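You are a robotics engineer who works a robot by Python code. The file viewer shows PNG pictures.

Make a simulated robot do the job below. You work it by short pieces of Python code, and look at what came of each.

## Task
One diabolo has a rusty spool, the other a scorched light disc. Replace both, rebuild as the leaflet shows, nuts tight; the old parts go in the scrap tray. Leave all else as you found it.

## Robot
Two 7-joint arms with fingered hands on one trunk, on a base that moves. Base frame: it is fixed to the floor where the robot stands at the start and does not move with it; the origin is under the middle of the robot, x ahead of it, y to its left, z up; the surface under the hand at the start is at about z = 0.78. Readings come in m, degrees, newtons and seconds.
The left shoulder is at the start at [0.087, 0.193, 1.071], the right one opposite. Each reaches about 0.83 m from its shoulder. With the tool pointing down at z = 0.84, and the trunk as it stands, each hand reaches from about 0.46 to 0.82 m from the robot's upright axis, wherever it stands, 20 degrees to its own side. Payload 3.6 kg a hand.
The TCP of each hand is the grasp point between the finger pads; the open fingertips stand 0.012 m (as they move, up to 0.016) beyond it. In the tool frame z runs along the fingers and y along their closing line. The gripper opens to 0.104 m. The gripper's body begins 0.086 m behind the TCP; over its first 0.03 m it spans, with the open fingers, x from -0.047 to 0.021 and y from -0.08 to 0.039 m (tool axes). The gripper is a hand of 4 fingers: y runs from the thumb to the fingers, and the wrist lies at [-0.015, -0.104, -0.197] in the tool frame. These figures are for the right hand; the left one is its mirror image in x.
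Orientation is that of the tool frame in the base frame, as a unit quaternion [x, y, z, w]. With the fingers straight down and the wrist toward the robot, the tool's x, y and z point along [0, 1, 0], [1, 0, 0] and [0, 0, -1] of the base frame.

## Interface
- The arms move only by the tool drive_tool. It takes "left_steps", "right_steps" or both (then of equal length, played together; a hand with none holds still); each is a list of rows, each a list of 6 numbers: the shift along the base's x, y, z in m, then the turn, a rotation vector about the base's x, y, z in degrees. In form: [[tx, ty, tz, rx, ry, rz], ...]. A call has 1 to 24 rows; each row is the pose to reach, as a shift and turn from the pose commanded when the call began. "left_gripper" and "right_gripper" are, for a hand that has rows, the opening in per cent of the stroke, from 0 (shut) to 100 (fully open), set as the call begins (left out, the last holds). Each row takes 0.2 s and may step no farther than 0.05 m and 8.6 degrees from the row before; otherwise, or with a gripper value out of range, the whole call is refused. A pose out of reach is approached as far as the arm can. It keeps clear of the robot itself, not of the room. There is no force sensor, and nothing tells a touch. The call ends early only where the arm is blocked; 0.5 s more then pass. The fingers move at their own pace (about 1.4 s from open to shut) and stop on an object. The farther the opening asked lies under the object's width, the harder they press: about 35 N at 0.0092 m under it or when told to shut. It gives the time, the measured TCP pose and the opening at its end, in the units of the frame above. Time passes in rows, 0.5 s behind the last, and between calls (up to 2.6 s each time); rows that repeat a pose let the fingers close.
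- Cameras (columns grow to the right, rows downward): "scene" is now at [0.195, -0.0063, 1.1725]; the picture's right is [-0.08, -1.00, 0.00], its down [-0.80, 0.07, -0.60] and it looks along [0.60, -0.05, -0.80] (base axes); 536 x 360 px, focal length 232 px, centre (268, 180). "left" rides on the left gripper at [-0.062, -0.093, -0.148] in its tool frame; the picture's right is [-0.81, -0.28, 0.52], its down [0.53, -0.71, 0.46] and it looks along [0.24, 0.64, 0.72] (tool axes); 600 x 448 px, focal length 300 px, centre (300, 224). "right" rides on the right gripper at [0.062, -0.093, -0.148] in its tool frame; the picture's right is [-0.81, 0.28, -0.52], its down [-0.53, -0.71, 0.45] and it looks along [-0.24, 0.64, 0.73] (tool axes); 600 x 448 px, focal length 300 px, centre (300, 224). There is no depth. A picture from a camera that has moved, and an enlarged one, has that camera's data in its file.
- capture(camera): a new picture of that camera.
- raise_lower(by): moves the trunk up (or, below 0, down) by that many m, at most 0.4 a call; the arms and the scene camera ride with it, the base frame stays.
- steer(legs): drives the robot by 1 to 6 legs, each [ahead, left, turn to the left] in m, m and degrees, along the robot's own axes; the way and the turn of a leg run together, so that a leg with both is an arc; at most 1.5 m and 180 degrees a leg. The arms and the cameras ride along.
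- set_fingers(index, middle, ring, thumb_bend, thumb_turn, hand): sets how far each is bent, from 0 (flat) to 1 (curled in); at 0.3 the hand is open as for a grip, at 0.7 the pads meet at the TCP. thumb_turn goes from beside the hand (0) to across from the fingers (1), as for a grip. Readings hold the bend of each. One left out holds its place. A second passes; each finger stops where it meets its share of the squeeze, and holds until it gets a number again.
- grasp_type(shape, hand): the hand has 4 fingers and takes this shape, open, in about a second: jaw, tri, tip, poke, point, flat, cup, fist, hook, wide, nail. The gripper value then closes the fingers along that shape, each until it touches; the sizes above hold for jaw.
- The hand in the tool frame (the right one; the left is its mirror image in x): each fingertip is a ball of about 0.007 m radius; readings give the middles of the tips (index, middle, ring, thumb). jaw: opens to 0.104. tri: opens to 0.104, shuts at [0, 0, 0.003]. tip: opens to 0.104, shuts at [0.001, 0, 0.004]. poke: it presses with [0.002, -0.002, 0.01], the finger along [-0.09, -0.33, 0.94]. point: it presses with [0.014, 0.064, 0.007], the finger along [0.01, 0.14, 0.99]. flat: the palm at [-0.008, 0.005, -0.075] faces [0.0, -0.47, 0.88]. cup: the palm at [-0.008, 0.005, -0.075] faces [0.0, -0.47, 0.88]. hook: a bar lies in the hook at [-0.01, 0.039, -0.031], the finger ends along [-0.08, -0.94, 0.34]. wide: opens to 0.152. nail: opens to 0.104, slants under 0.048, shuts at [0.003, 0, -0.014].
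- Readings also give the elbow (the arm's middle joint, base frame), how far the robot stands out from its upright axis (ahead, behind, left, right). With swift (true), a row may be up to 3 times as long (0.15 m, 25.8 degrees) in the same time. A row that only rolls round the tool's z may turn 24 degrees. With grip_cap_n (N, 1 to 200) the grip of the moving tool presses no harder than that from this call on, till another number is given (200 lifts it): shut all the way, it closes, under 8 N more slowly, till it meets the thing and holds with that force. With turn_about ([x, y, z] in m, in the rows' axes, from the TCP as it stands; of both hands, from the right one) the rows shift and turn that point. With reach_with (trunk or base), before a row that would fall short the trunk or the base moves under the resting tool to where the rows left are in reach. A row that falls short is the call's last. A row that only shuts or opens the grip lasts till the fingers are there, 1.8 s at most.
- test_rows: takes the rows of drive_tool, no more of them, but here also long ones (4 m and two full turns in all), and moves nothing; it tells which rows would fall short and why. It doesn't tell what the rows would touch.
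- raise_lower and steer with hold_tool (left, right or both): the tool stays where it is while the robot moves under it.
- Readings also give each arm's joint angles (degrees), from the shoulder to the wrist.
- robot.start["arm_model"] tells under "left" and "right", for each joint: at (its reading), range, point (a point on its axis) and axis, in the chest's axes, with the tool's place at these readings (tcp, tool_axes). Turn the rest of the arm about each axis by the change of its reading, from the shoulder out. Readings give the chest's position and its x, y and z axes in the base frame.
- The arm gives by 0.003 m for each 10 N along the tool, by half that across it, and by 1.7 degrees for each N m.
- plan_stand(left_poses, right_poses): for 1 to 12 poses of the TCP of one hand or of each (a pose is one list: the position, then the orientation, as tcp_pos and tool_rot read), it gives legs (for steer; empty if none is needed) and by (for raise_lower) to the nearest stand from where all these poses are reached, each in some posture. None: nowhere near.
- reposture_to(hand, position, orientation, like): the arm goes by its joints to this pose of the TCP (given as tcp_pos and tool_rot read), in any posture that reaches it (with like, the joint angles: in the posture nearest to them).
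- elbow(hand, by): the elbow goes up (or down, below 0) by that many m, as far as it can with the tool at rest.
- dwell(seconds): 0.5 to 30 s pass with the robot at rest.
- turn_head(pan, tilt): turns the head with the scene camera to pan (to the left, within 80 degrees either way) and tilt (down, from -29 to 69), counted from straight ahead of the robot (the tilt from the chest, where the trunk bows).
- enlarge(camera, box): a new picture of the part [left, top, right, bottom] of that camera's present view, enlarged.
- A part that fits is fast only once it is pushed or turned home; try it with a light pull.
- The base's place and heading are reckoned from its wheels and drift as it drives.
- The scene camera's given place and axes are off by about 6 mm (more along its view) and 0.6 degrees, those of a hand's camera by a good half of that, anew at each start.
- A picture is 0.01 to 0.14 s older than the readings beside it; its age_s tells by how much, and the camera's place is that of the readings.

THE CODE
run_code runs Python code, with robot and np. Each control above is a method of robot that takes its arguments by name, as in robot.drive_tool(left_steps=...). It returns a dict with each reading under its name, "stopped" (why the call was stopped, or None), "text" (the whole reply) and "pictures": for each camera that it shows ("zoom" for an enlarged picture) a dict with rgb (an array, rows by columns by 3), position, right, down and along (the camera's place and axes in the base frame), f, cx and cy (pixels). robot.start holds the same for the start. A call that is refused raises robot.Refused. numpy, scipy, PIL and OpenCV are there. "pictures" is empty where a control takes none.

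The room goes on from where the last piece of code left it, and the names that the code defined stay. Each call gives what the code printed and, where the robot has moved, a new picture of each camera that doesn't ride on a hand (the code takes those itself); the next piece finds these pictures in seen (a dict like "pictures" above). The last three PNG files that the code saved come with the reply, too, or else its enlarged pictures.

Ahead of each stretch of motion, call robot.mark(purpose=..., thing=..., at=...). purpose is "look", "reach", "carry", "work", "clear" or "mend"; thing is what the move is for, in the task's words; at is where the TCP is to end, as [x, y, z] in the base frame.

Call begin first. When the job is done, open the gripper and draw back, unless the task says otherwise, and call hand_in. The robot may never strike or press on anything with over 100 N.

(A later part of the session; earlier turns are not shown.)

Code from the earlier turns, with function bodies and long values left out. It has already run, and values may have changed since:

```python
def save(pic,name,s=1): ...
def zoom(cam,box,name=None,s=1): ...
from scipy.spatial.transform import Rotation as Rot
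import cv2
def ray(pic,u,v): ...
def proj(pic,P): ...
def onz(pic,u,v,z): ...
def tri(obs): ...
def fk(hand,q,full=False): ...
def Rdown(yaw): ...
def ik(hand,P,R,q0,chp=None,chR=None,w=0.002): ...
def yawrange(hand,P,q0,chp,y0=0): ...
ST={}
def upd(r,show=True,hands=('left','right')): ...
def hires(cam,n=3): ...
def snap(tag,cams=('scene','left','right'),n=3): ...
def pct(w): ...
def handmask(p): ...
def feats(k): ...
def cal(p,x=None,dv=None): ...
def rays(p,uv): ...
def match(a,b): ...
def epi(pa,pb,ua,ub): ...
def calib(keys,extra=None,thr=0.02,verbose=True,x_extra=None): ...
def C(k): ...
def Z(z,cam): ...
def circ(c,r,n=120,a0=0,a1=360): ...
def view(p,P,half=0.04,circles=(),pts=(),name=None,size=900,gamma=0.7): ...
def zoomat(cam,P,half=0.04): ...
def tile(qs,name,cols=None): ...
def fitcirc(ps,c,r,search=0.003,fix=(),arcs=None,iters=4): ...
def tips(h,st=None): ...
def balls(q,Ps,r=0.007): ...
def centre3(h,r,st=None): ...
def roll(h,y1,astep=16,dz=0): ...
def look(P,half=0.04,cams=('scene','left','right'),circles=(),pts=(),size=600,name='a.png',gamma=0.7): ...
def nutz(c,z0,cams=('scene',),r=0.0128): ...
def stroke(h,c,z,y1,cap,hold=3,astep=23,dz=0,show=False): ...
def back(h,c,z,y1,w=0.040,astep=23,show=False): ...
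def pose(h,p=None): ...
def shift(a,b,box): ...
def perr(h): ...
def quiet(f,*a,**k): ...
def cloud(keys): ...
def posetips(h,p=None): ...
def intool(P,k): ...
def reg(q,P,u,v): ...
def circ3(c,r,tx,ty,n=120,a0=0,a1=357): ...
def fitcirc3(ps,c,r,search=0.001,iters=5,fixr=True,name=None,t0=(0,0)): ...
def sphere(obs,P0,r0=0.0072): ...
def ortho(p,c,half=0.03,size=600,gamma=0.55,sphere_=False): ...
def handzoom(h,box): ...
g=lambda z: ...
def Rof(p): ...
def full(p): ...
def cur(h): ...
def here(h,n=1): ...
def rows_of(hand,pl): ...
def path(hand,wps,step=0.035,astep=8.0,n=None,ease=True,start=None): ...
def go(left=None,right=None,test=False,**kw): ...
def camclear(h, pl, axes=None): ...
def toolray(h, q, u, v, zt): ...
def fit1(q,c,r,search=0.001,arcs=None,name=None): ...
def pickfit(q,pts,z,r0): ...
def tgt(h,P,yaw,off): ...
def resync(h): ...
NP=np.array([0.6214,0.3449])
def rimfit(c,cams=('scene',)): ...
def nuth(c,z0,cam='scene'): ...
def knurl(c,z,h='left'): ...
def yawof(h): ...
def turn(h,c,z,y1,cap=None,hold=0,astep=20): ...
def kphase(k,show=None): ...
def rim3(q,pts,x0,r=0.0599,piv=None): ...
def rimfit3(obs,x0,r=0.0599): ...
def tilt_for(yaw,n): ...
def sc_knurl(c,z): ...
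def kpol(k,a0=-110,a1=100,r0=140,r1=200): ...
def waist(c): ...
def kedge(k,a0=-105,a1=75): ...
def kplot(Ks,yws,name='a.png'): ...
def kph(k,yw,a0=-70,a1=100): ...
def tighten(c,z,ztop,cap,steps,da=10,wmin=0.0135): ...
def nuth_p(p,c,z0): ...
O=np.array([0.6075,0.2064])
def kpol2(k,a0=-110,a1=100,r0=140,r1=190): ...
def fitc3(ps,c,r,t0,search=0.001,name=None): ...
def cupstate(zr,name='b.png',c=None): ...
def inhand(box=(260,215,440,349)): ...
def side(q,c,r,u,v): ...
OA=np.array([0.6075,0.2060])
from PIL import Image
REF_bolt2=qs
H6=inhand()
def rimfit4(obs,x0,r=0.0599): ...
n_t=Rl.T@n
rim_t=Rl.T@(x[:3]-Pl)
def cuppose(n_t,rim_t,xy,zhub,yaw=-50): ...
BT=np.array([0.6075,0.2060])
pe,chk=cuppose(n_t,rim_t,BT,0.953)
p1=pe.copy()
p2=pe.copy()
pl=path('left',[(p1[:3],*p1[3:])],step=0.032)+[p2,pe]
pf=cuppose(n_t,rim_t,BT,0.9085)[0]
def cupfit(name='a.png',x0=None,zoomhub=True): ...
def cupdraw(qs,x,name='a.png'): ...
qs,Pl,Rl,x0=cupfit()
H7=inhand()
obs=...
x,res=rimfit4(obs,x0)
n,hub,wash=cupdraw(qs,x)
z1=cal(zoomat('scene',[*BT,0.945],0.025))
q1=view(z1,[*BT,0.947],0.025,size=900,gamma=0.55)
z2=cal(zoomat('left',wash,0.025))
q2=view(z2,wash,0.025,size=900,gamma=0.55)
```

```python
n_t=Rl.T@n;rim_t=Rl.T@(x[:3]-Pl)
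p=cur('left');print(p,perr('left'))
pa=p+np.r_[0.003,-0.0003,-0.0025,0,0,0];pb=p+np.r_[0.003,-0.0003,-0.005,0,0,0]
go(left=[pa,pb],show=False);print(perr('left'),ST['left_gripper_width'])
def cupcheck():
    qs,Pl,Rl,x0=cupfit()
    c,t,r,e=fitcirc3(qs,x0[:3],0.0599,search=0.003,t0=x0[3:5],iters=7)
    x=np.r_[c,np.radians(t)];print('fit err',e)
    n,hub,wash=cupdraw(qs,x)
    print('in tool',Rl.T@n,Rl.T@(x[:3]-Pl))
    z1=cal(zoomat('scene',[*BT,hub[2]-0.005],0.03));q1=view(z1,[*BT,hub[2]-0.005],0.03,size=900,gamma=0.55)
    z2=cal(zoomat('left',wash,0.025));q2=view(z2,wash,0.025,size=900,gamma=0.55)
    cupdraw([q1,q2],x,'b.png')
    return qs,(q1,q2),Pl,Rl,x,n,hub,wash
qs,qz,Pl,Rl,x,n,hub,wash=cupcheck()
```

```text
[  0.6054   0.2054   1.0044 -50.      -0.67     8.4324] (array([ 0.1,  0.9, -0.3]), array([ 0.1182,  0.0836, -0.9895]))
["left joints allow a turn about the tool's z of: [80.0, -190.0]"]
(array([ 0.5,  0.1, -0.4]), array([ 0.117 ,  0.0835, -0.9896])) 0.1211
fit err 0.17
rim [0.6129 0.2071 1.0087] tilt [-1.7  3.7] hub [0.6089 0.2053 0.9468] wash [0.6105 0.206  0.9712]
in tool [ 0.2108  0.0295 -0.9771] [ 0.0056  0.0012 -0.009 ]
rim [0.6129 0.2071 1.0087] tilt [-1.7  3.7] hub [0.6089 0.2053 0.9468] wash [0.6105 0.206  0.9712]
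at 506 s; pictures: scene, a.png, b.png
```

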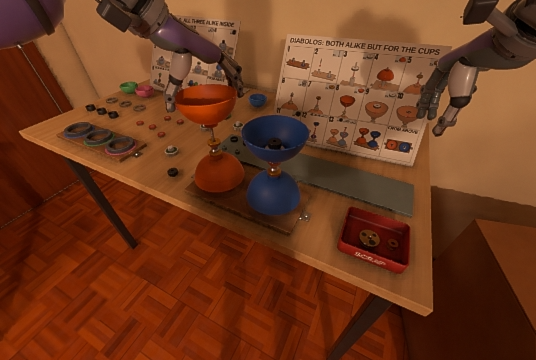

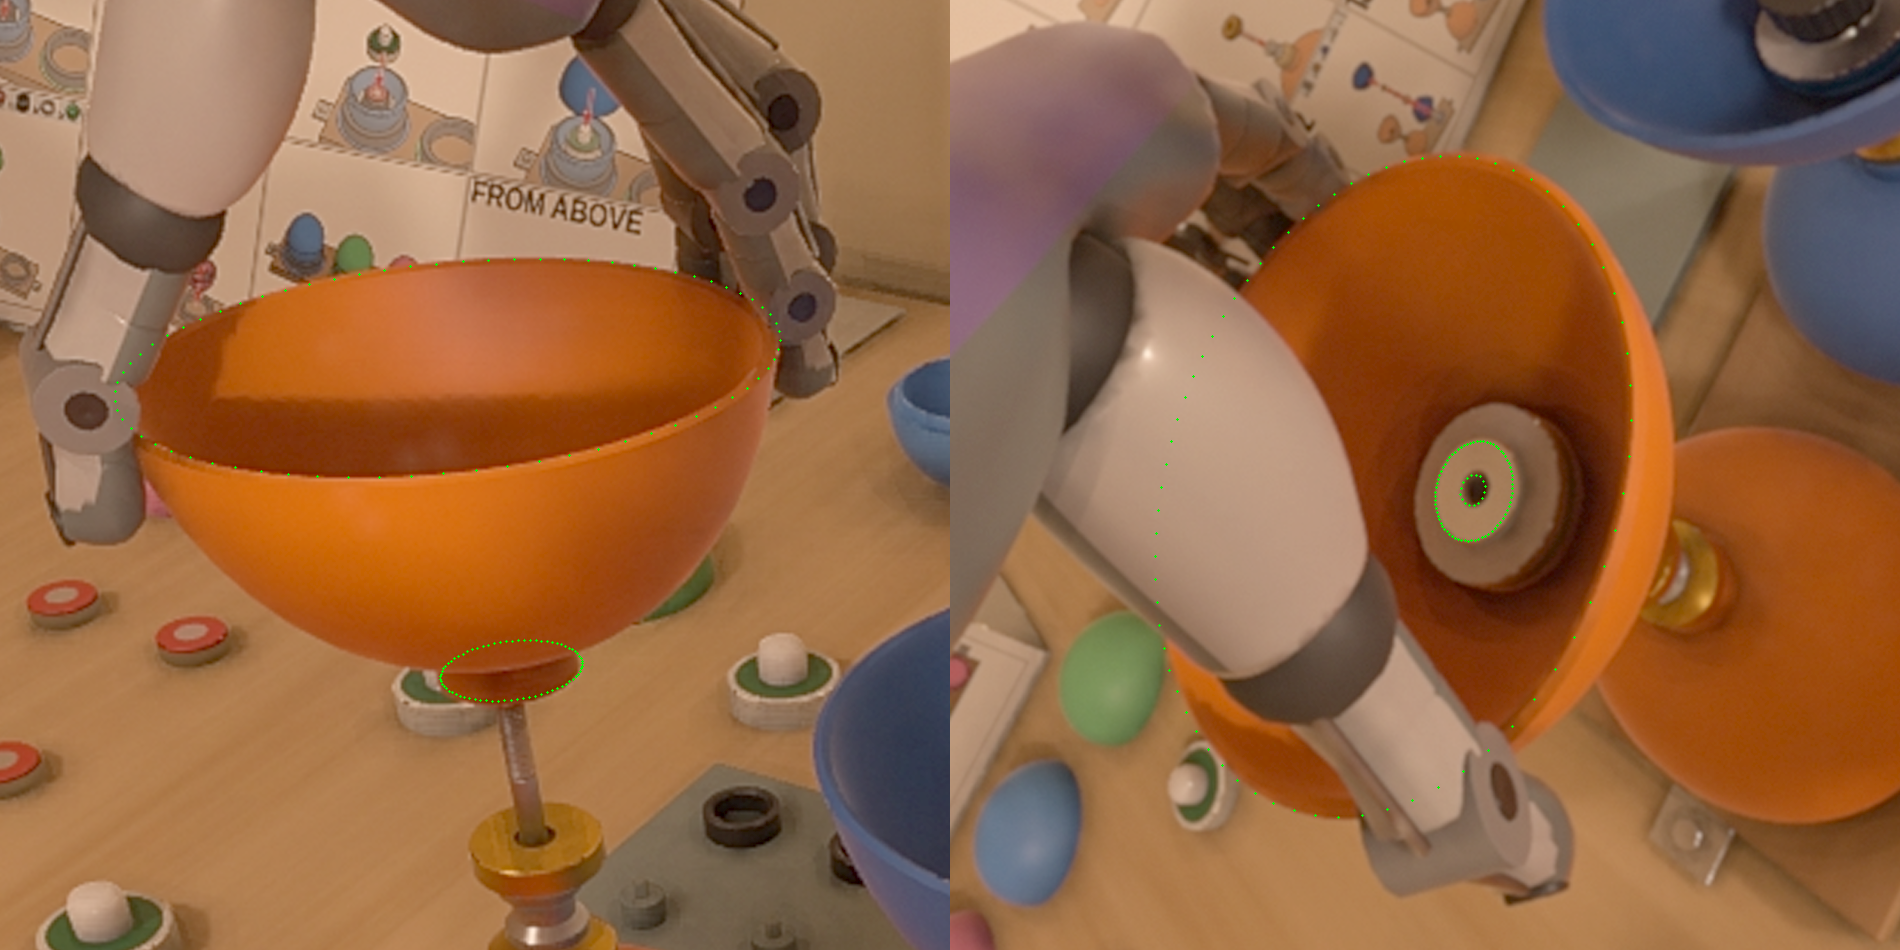

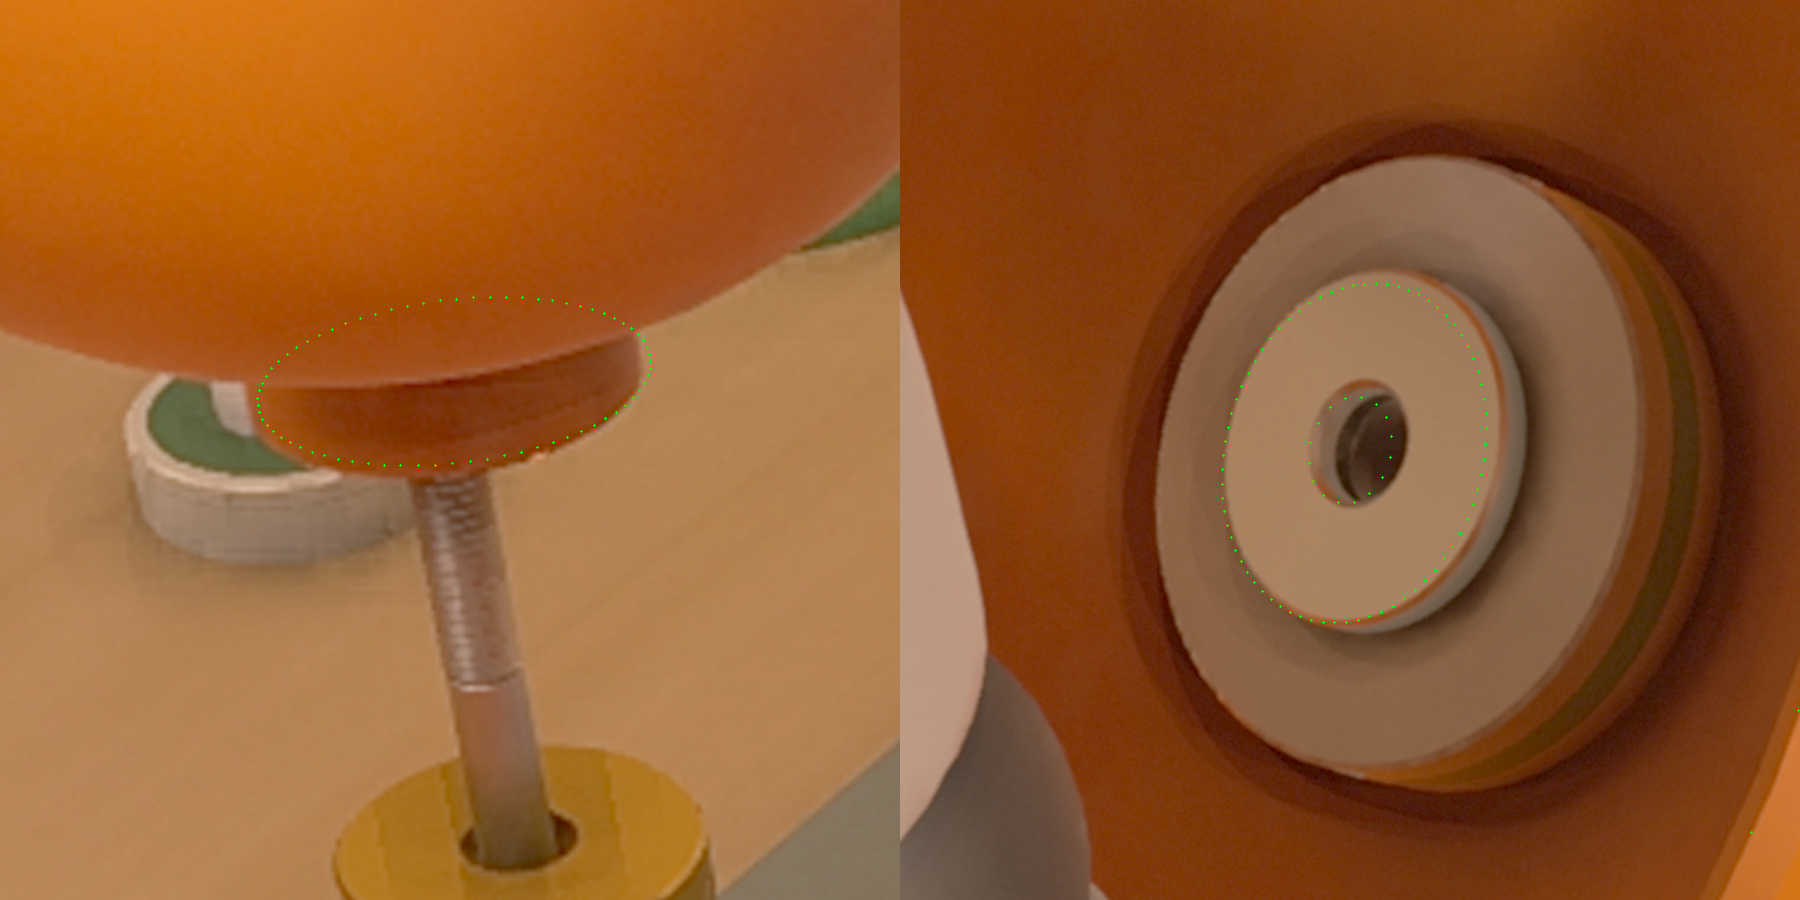

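```python
H8=inhand()
p=cur('left')
pl=[p+np.r_[0,0.0002,-0.003,0,0,0],p+np.r_[0,0.0002,-0.006,0,0,0],p+np.r_[-0.0005,0,-0.009,0,0,0]]
go(left=pl,show=False);print(perr('left'),ST['left_gripper_width'],ST['left_fingertips'])
H9=inhand();Image.fromarray(np.hstack([H7['rgb'],H8['rgb'],H9['rgb']])).save('c.png')
qs,Pl,Rl,x0=cupfit();cupdraw(qs,x0)
q1=view(cal(zoomat('scene',[*BT,0.92],0.04)),[*BT,0.915],0.04,circles=[([*OA,0.9085],0.014),([*OA,0.944],0.003)],size=800,gamma=0.6)
tile([q1,REF_bolt2[0]],'b.png')
```

```text
left err mm [-0.6 -2.4  0.4]
["left joints allow a turn about the tool's z of: [80.0, -190.0]"]
(array([-1.2,  0.5, -1.6]), array([ 0.1165,  0.0829, -0.9897])) 0.1211 [[-0.0058, 0.0652, -0.0022], [0.0107, 0.0651, -0.0005], [0.027, 0.0623, -0.0006], [0.0002, -0.0661, -0.0023]]
rim [0.6091 0.207  0.9983] tilt [-1.5  2.9] hub [0.6059 0.2054 0.9363] wash [0.6072 0.206  0.9608]
at 507 s; pictures: scene, c.png, a.png, b.png
```

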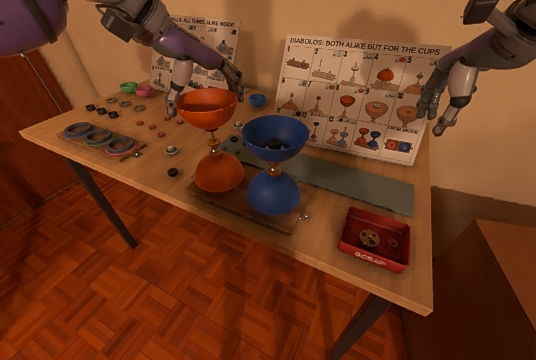

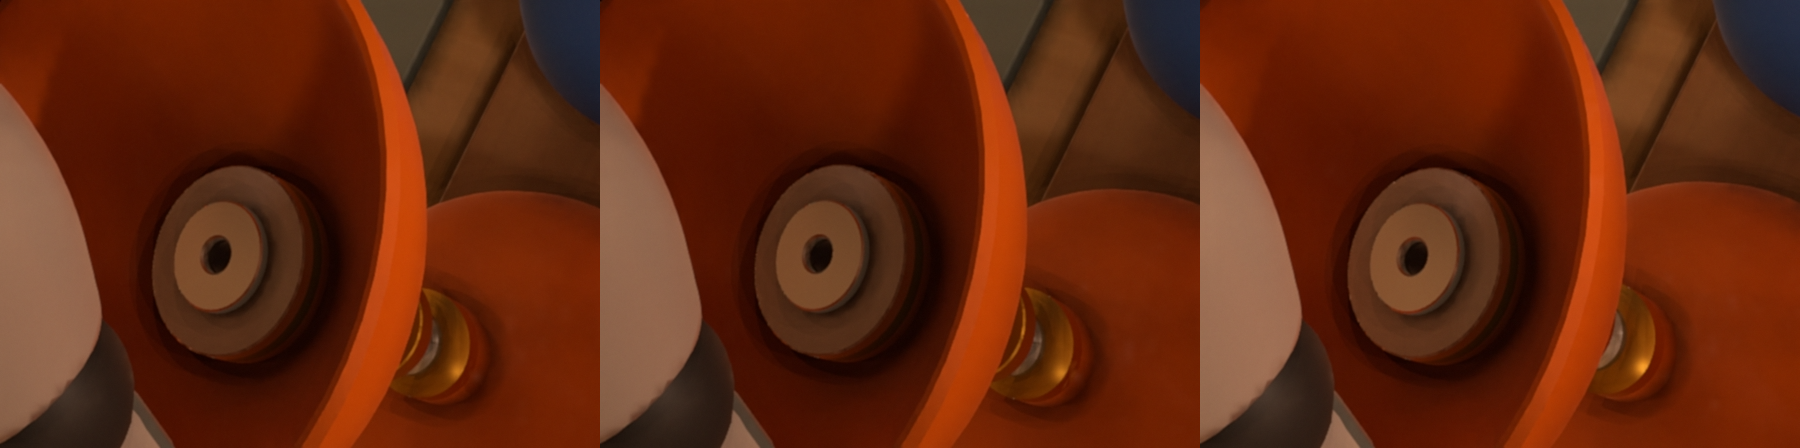

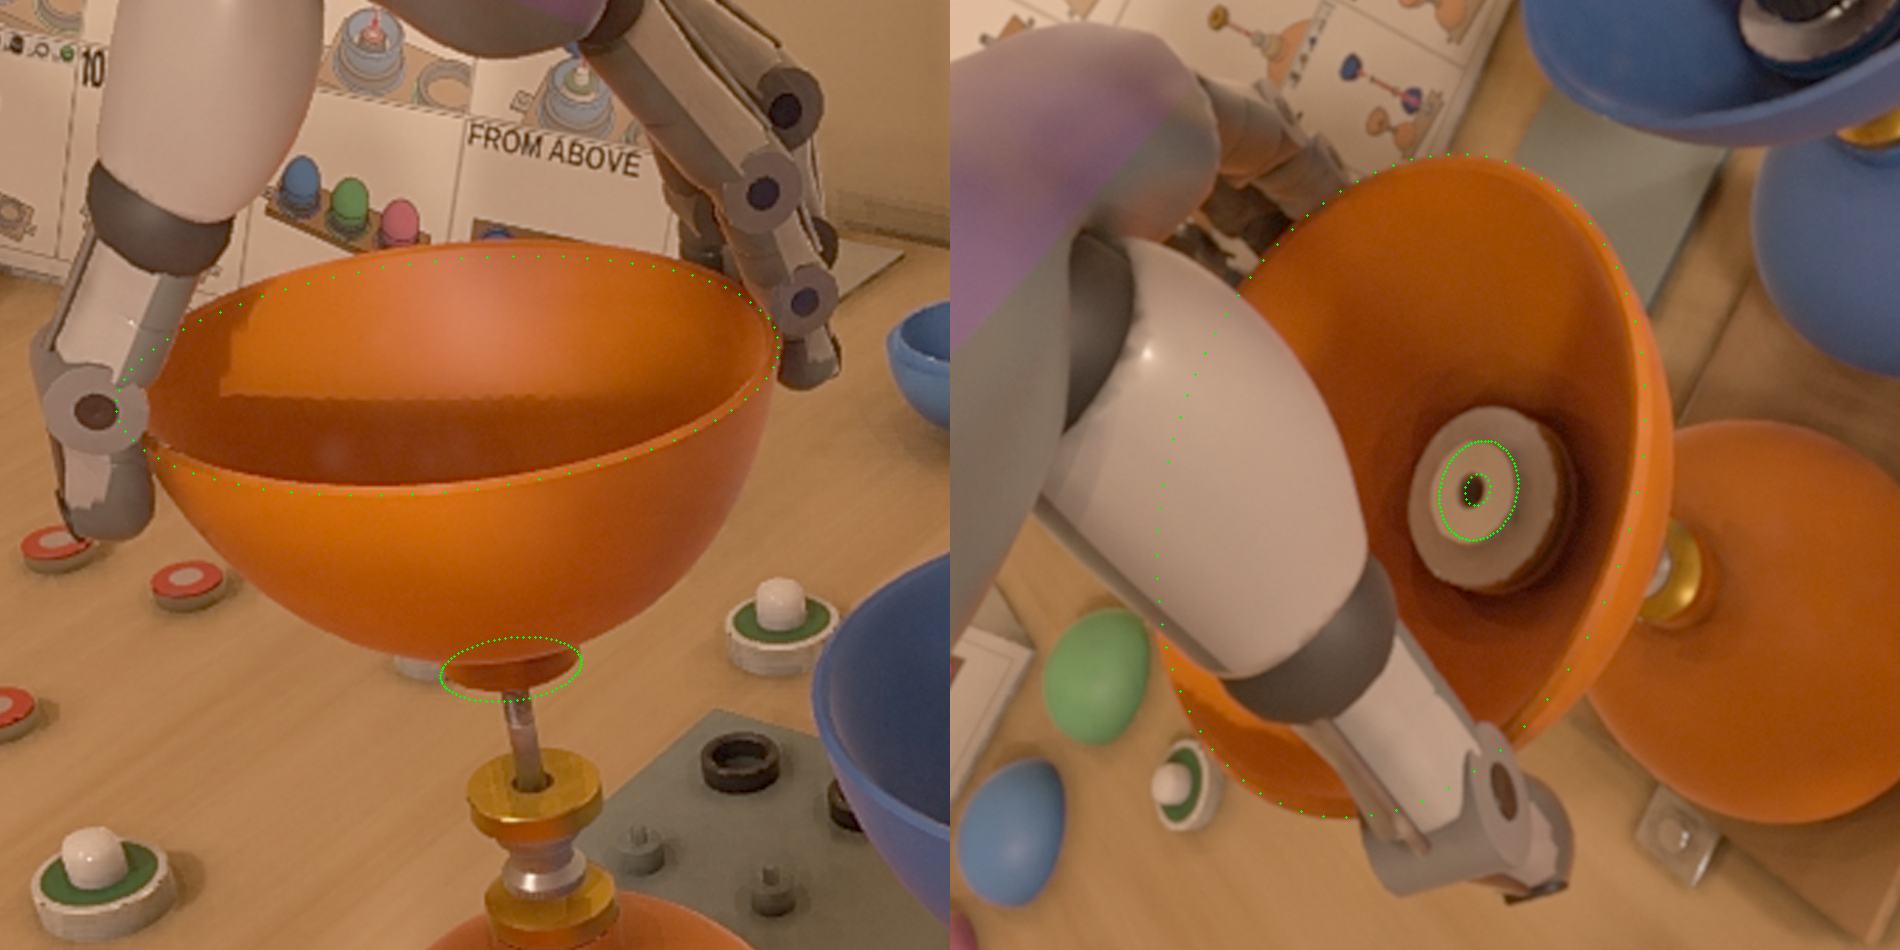

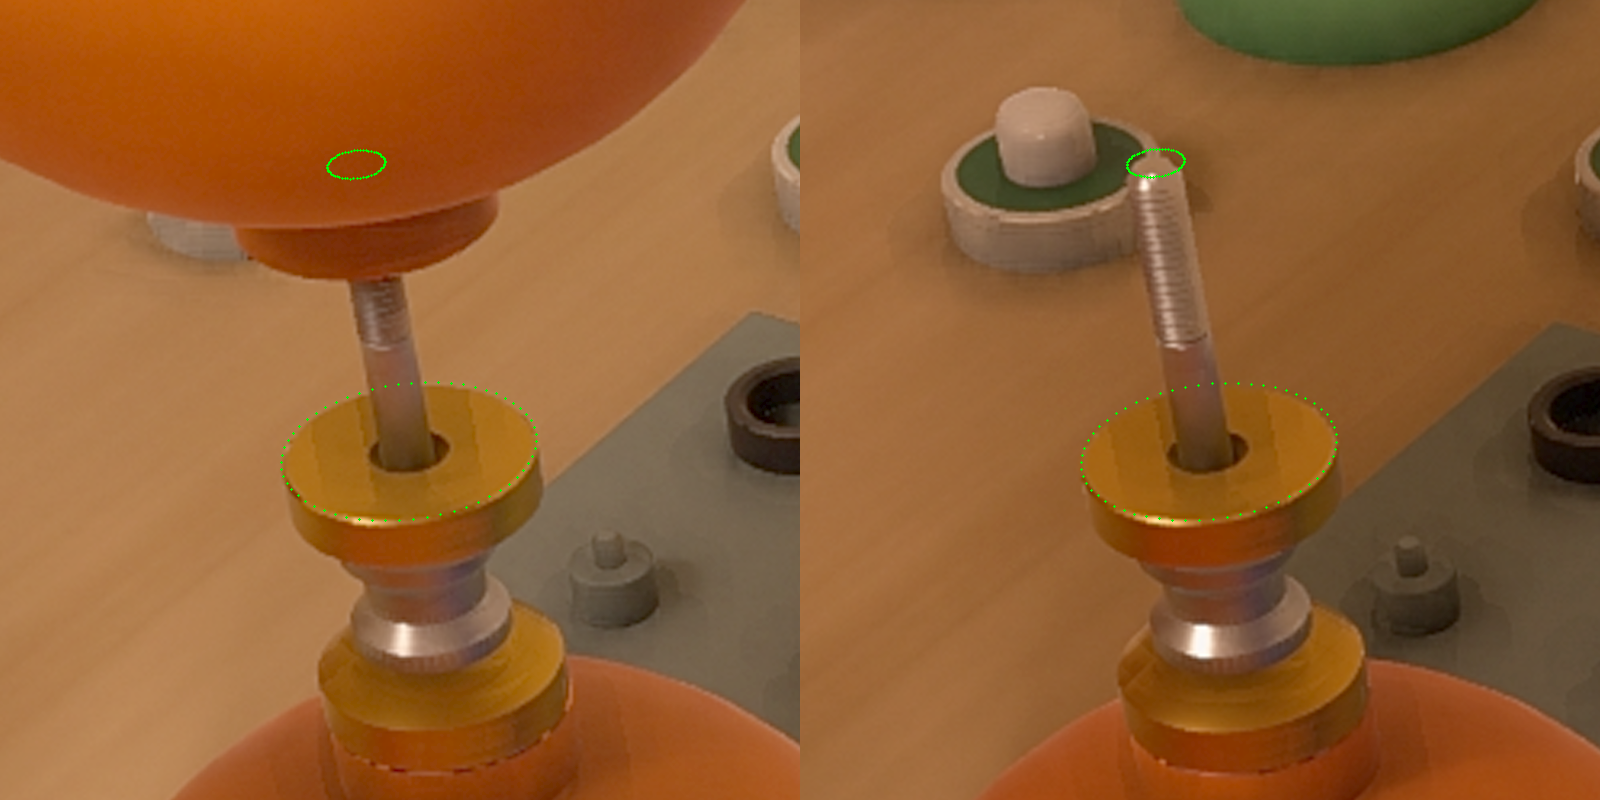

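```python
p=cur('left')
pl=[p+np.r_[-0.0004,-0.0003,-0.004,0,0,0],p+np.r_[-0.0007,-0.0005,-0.008,0,0,0],p+np.r_[-0.0007,-0.0005,-0.012,0,0,0],p+np.r_[-0.0007,-0.0005,-0.016,0,0,0],p+np.r_[-0.0007,-0.0005,-0.020,0,0,0]]
go(left=pl,show=False);print(perr('left'),ST['left_gripper_width'],ST['left_fingertips'])
H10=inhand();Image.fromarray(np.hstack([H9['rgb'],H10['rgb']])).save('c.png')
qs,Pl,Rl,x0=cupfit();cupdraw(qs,x0)
q1=view(cal(zoomat('scene',[*BT,0.92],0.04)),[*BT,0.915],0.04,circles=[([*OA,0.9085],0.014),([*OA,0.944],0.003)],size=800,gamma=0.6)
q2=view(cal(zoomat('left',[*BT,0.94],0.03)),[*BT,0.94],0.03,circles=[([*OA,0.944],0.003)],size=800,gamma=0.55)
tile([q1,q2],'b.png')
```

```text
left err mm [ 0.  -3.   0.2]
["left joints allow a turn about the tool's z of: [90.0, -200.0]"]
(array([ 0.7, -0.5, -0.6]), array([ 0.1161,  0.0828, -0.9897])) 0.1223 [[-0.0058, 0.0652, -0.0022], [0.0107, 0.0651, -0.0005], [0.027, 0.0623, -0.0006], [-0.0011, -0.0663, -0.0033]]
rim [0.6104 0.2055 0.9793] tilt [-1.5  2.9] hub [0.6072 0.2039 0.9173] wash [0.6084 0.2046 0.9418]
at 508 s; pictures: scene, c.png, a.png, b.png
```

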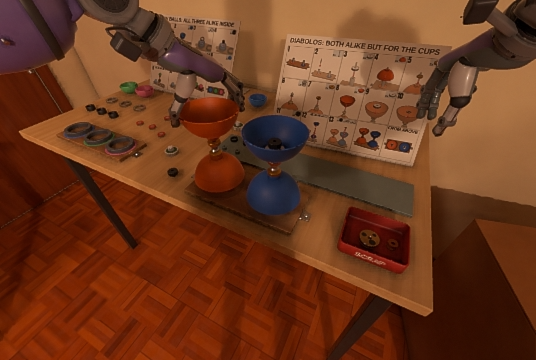

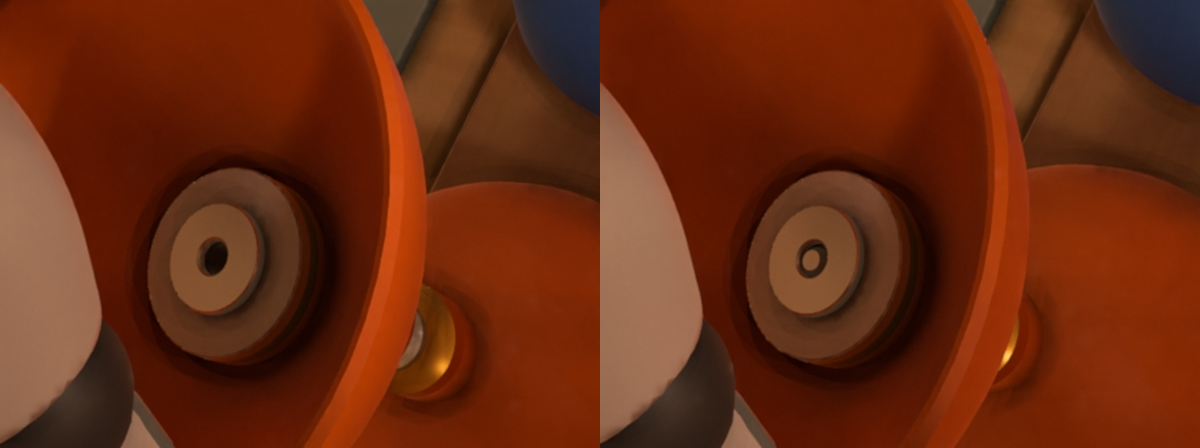

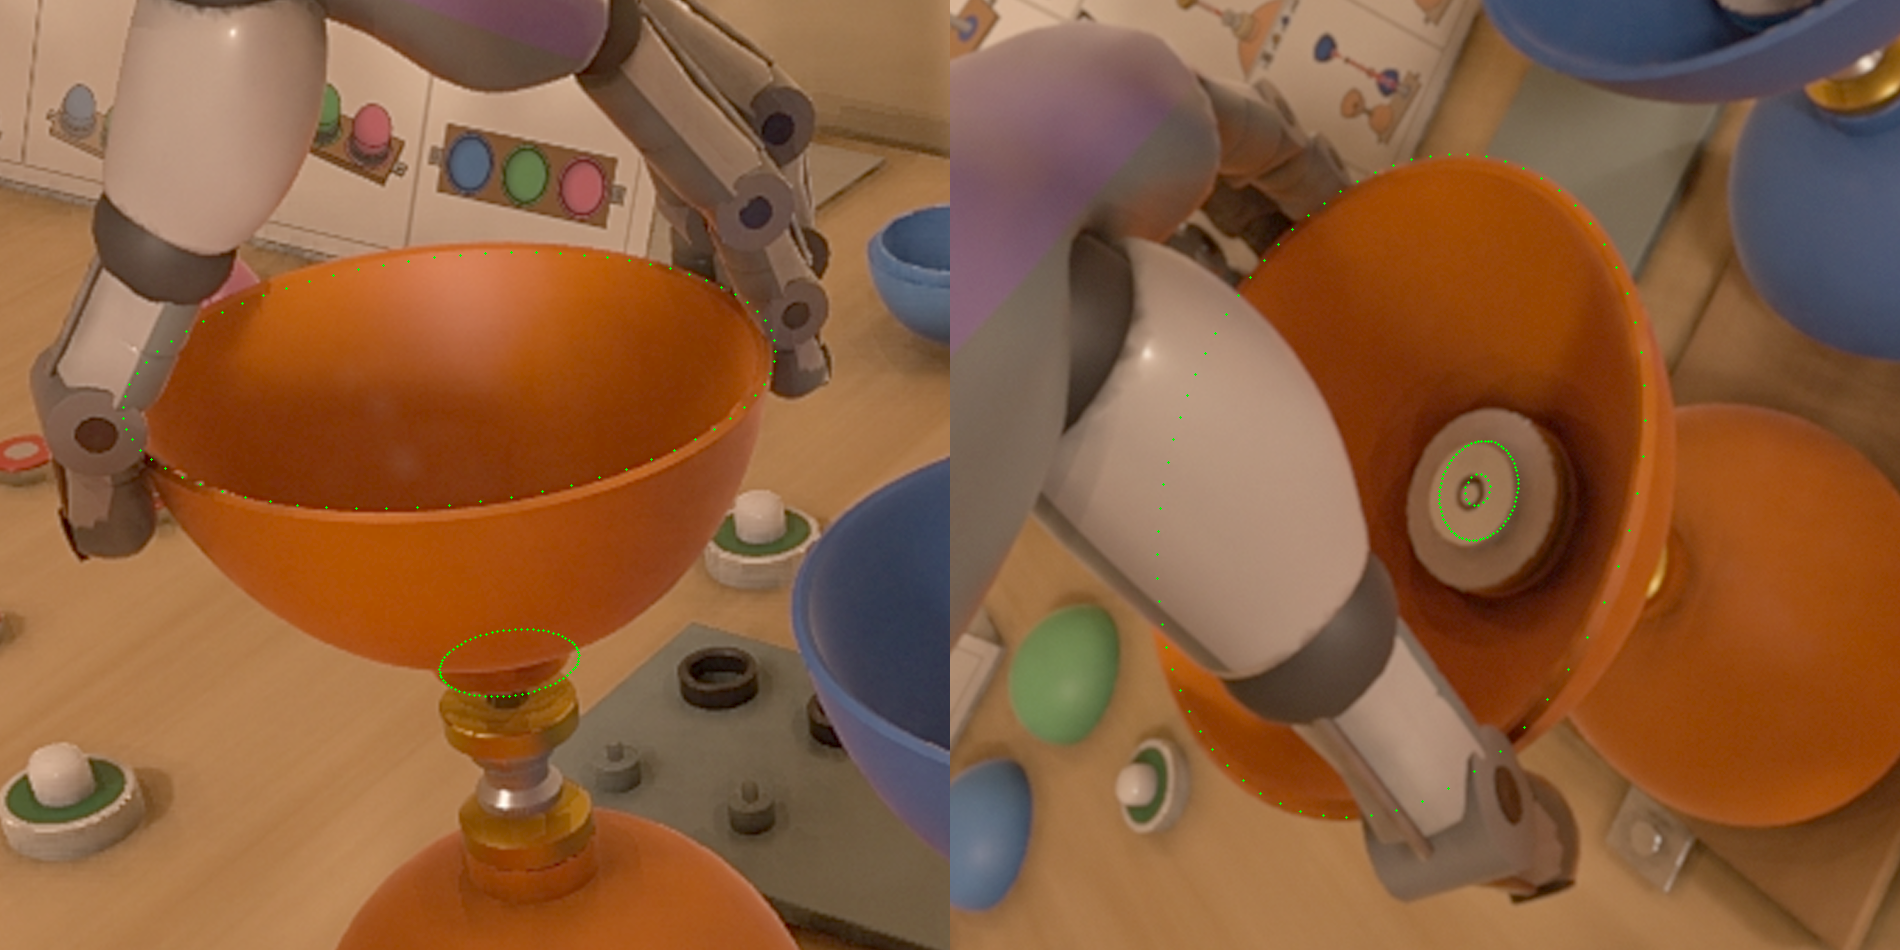

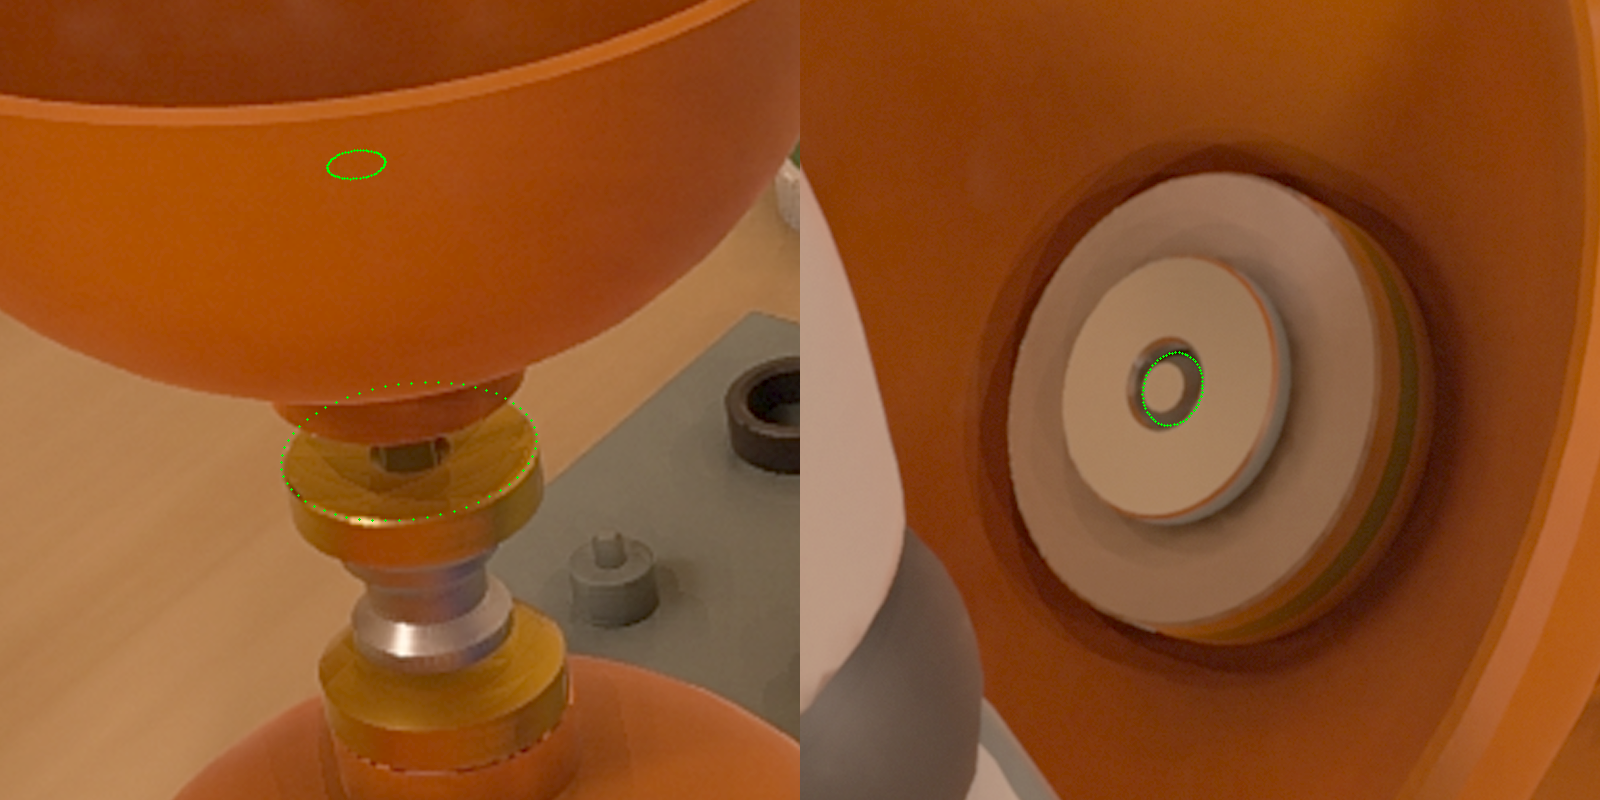

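```python
p=cur('left')
pl=[p+np.r_[-0.0006,0.0001,-0.004,0,0,0],p+np.r_[-0.001,0.0002,-0.007,0,0,0],p+np.r_[-0.001,0.0002,-0.009,0,0,0]]
go(left=pl,show=False);print(perr('left'),ST['left_gripper_width'],ST['left_fingertips'])
qs,Pl,Rl,x0=cupfit();cupdraw(qs,np.r_[O,0.9706,0,0])
q1=view(cal(zoomat('scene',[*BT,0.92],0.04)),[*BT,0.915],0.04,circles=[([*OA,0.9085],0.014),([*OA,0.944],0.003)],size=800,gamma=0.6)
q2=view(cal(zoomat('left',[*BT,0.935],0.03)),[*BT,0.935],0.03,circles=[([*OA,0.944],0.003),([*OA,0.933],0.011)],size=800,gamma=0.55)
tile([q1,q2],'b.png')
```

```text
left err mm [ 0.3 -1.9  1.3]
["left joints allow a turn about the tool's z of: [90.0, -200.0]"]
(array([ 0.1, -1.3,  0.7]), array([ 0.1171,  0.0825, -0.9897])) 0.12 [[-0.0058, 0.0652, -0.0022], [0.0107, 0.0651, -0.0005], [0.027, 0.0623, -0.0006], [-0.0004, -0.0668, -0.0017]]
rim [0.6075 0.2064 0.9706] tilt [0. 0.] hub [0.6075 0.2064 0.9085] wash [0.6075 0.2064 0.933 ]
at 509 s; pictures: scene, a.png, b.png
```

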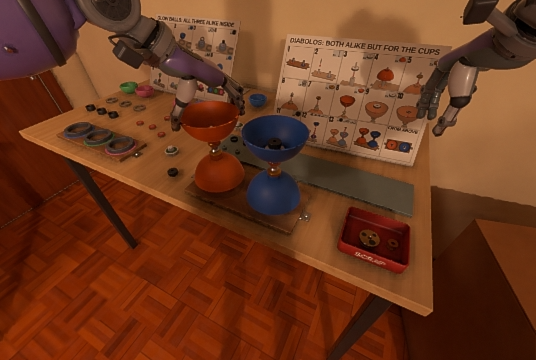

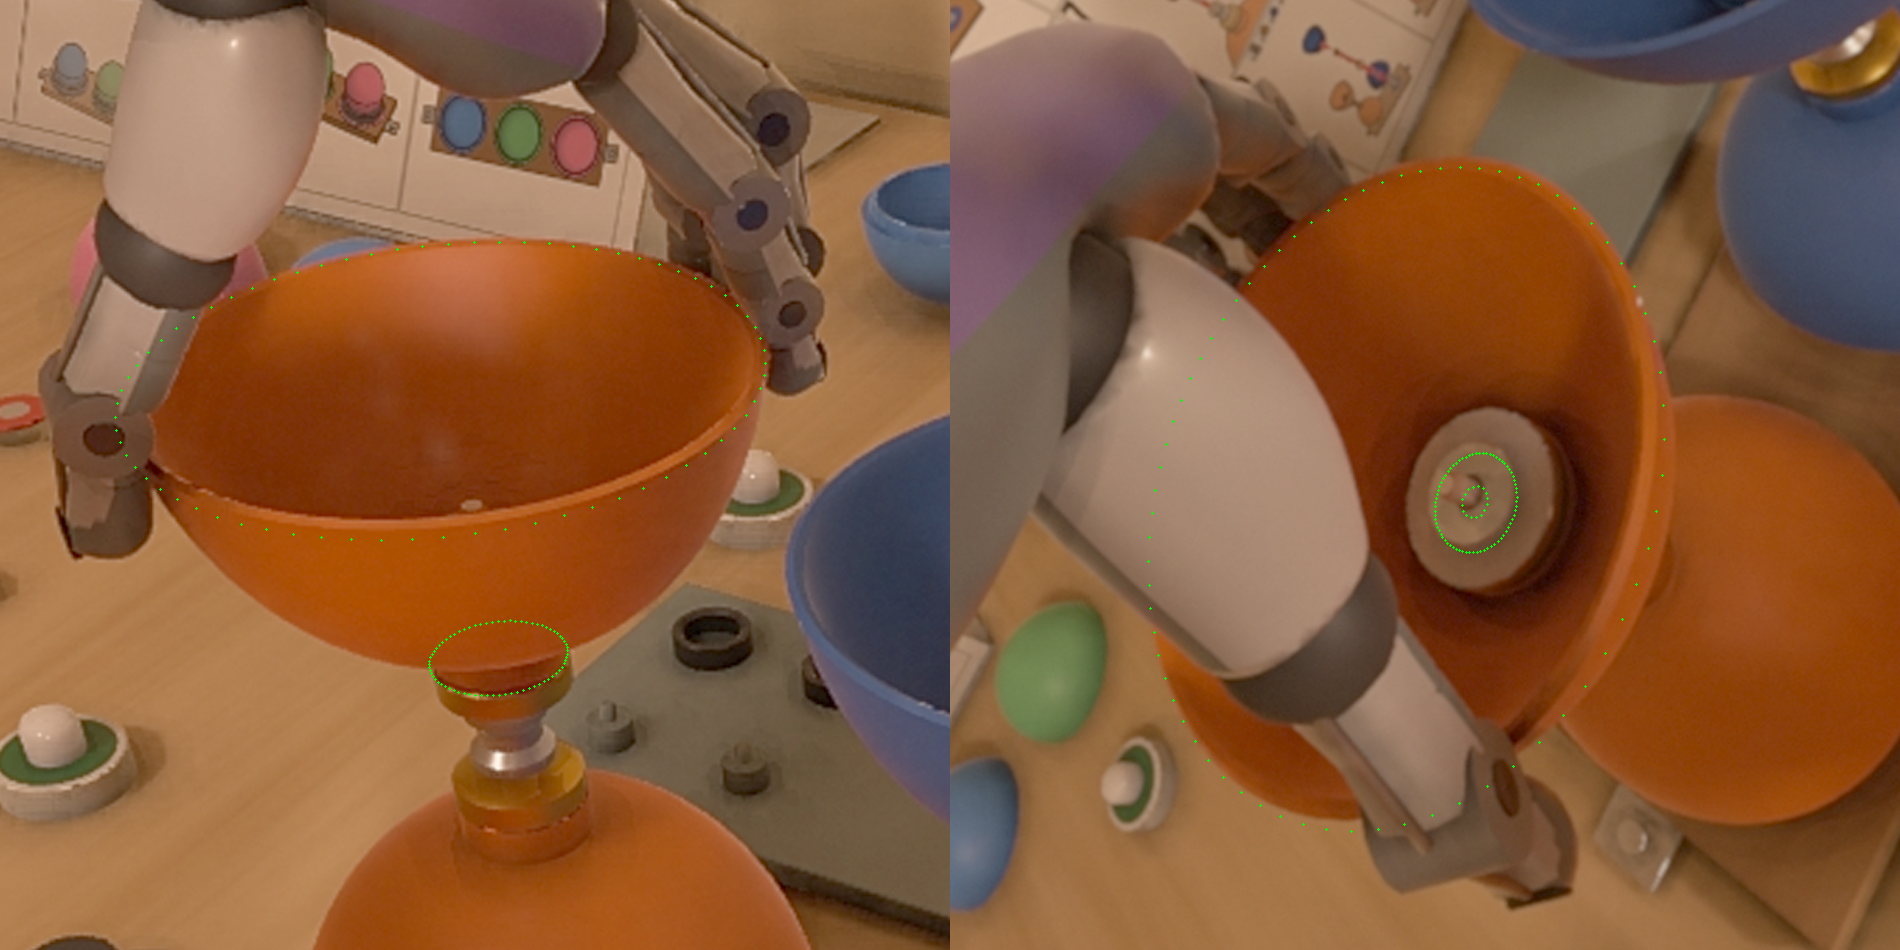

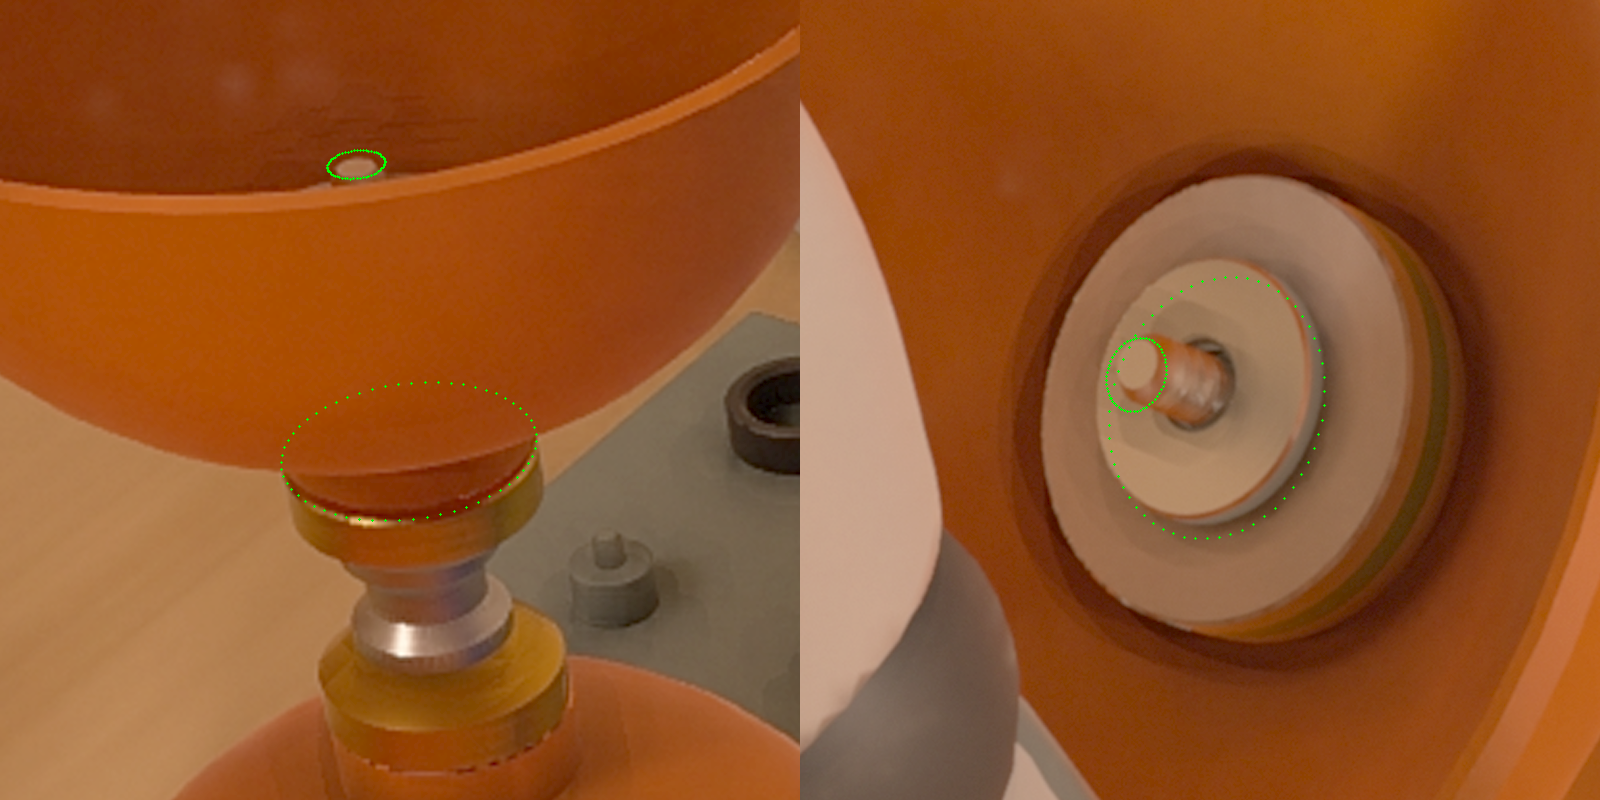

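```python
p=cur('left')
p0=p+np.r_[-0.0005,0.0008,-0.0012,0,0,0]
go(left=[p0],show=False)
robot.mark(purpose='clear',thing='upper orange cup',at=[0.621,0.335,0.985])
pl=[p0]*3+[p0+np.r_[0,0,0.010,0,0,0],p0+np.r_[0,0,0.030,0,0,-2]]
pl+=path('left',[((0.609,0.225,1.012),-52,0,3),((0.617,0.30,1.008),-58,0,0),((0.621,0.335,0.985),-60,0,0)],start=pl[-1],step=0.04,ease=False)
go(left=pl,lg=0.137/0.152*100)
qs=look([*O,0.94],0.085,cams=('scene','left'),size=900,name='a.png',circles=[([*O,0.9706],0.0599)],gamma=0.6)
qn=look([*NP,0.79],0.03,cams=('scene','left'),size=700,name='b.png',circles=[([*NP,0.7915],0.013)],gamma=0.5)
```

```text
left err mm [ 1.2 -1.9  1.4]
["left joints allow a turn about the tool's z of: [90.0, -200.0]"]
left t 512.6 pos [0.6225, 0.3331, 0.9855] yaw -60.0 z [ 0.004  0.001 -1.   ] w 0.137 
  bend [0.2, 0.21, 0.18, 0.0, 1.0] tips [[-0.0057, 0.0748, -0.0075], [0.0115, 0.0763, -0.0068], [0.0276, 0.0757, -0.0114], [0.0002, -0.0773, -0.0085]] 
  q [137.5, 51.2, -92.9, 54.3, 123.2, -80.1, -56.4]
   left err mm [ 1.5 -1.9  0.5]
["left joints allow a turn about the tool's z of: [20.0, -180.0]"]
at 513 s; pictures: scene, a.png, b.png
```

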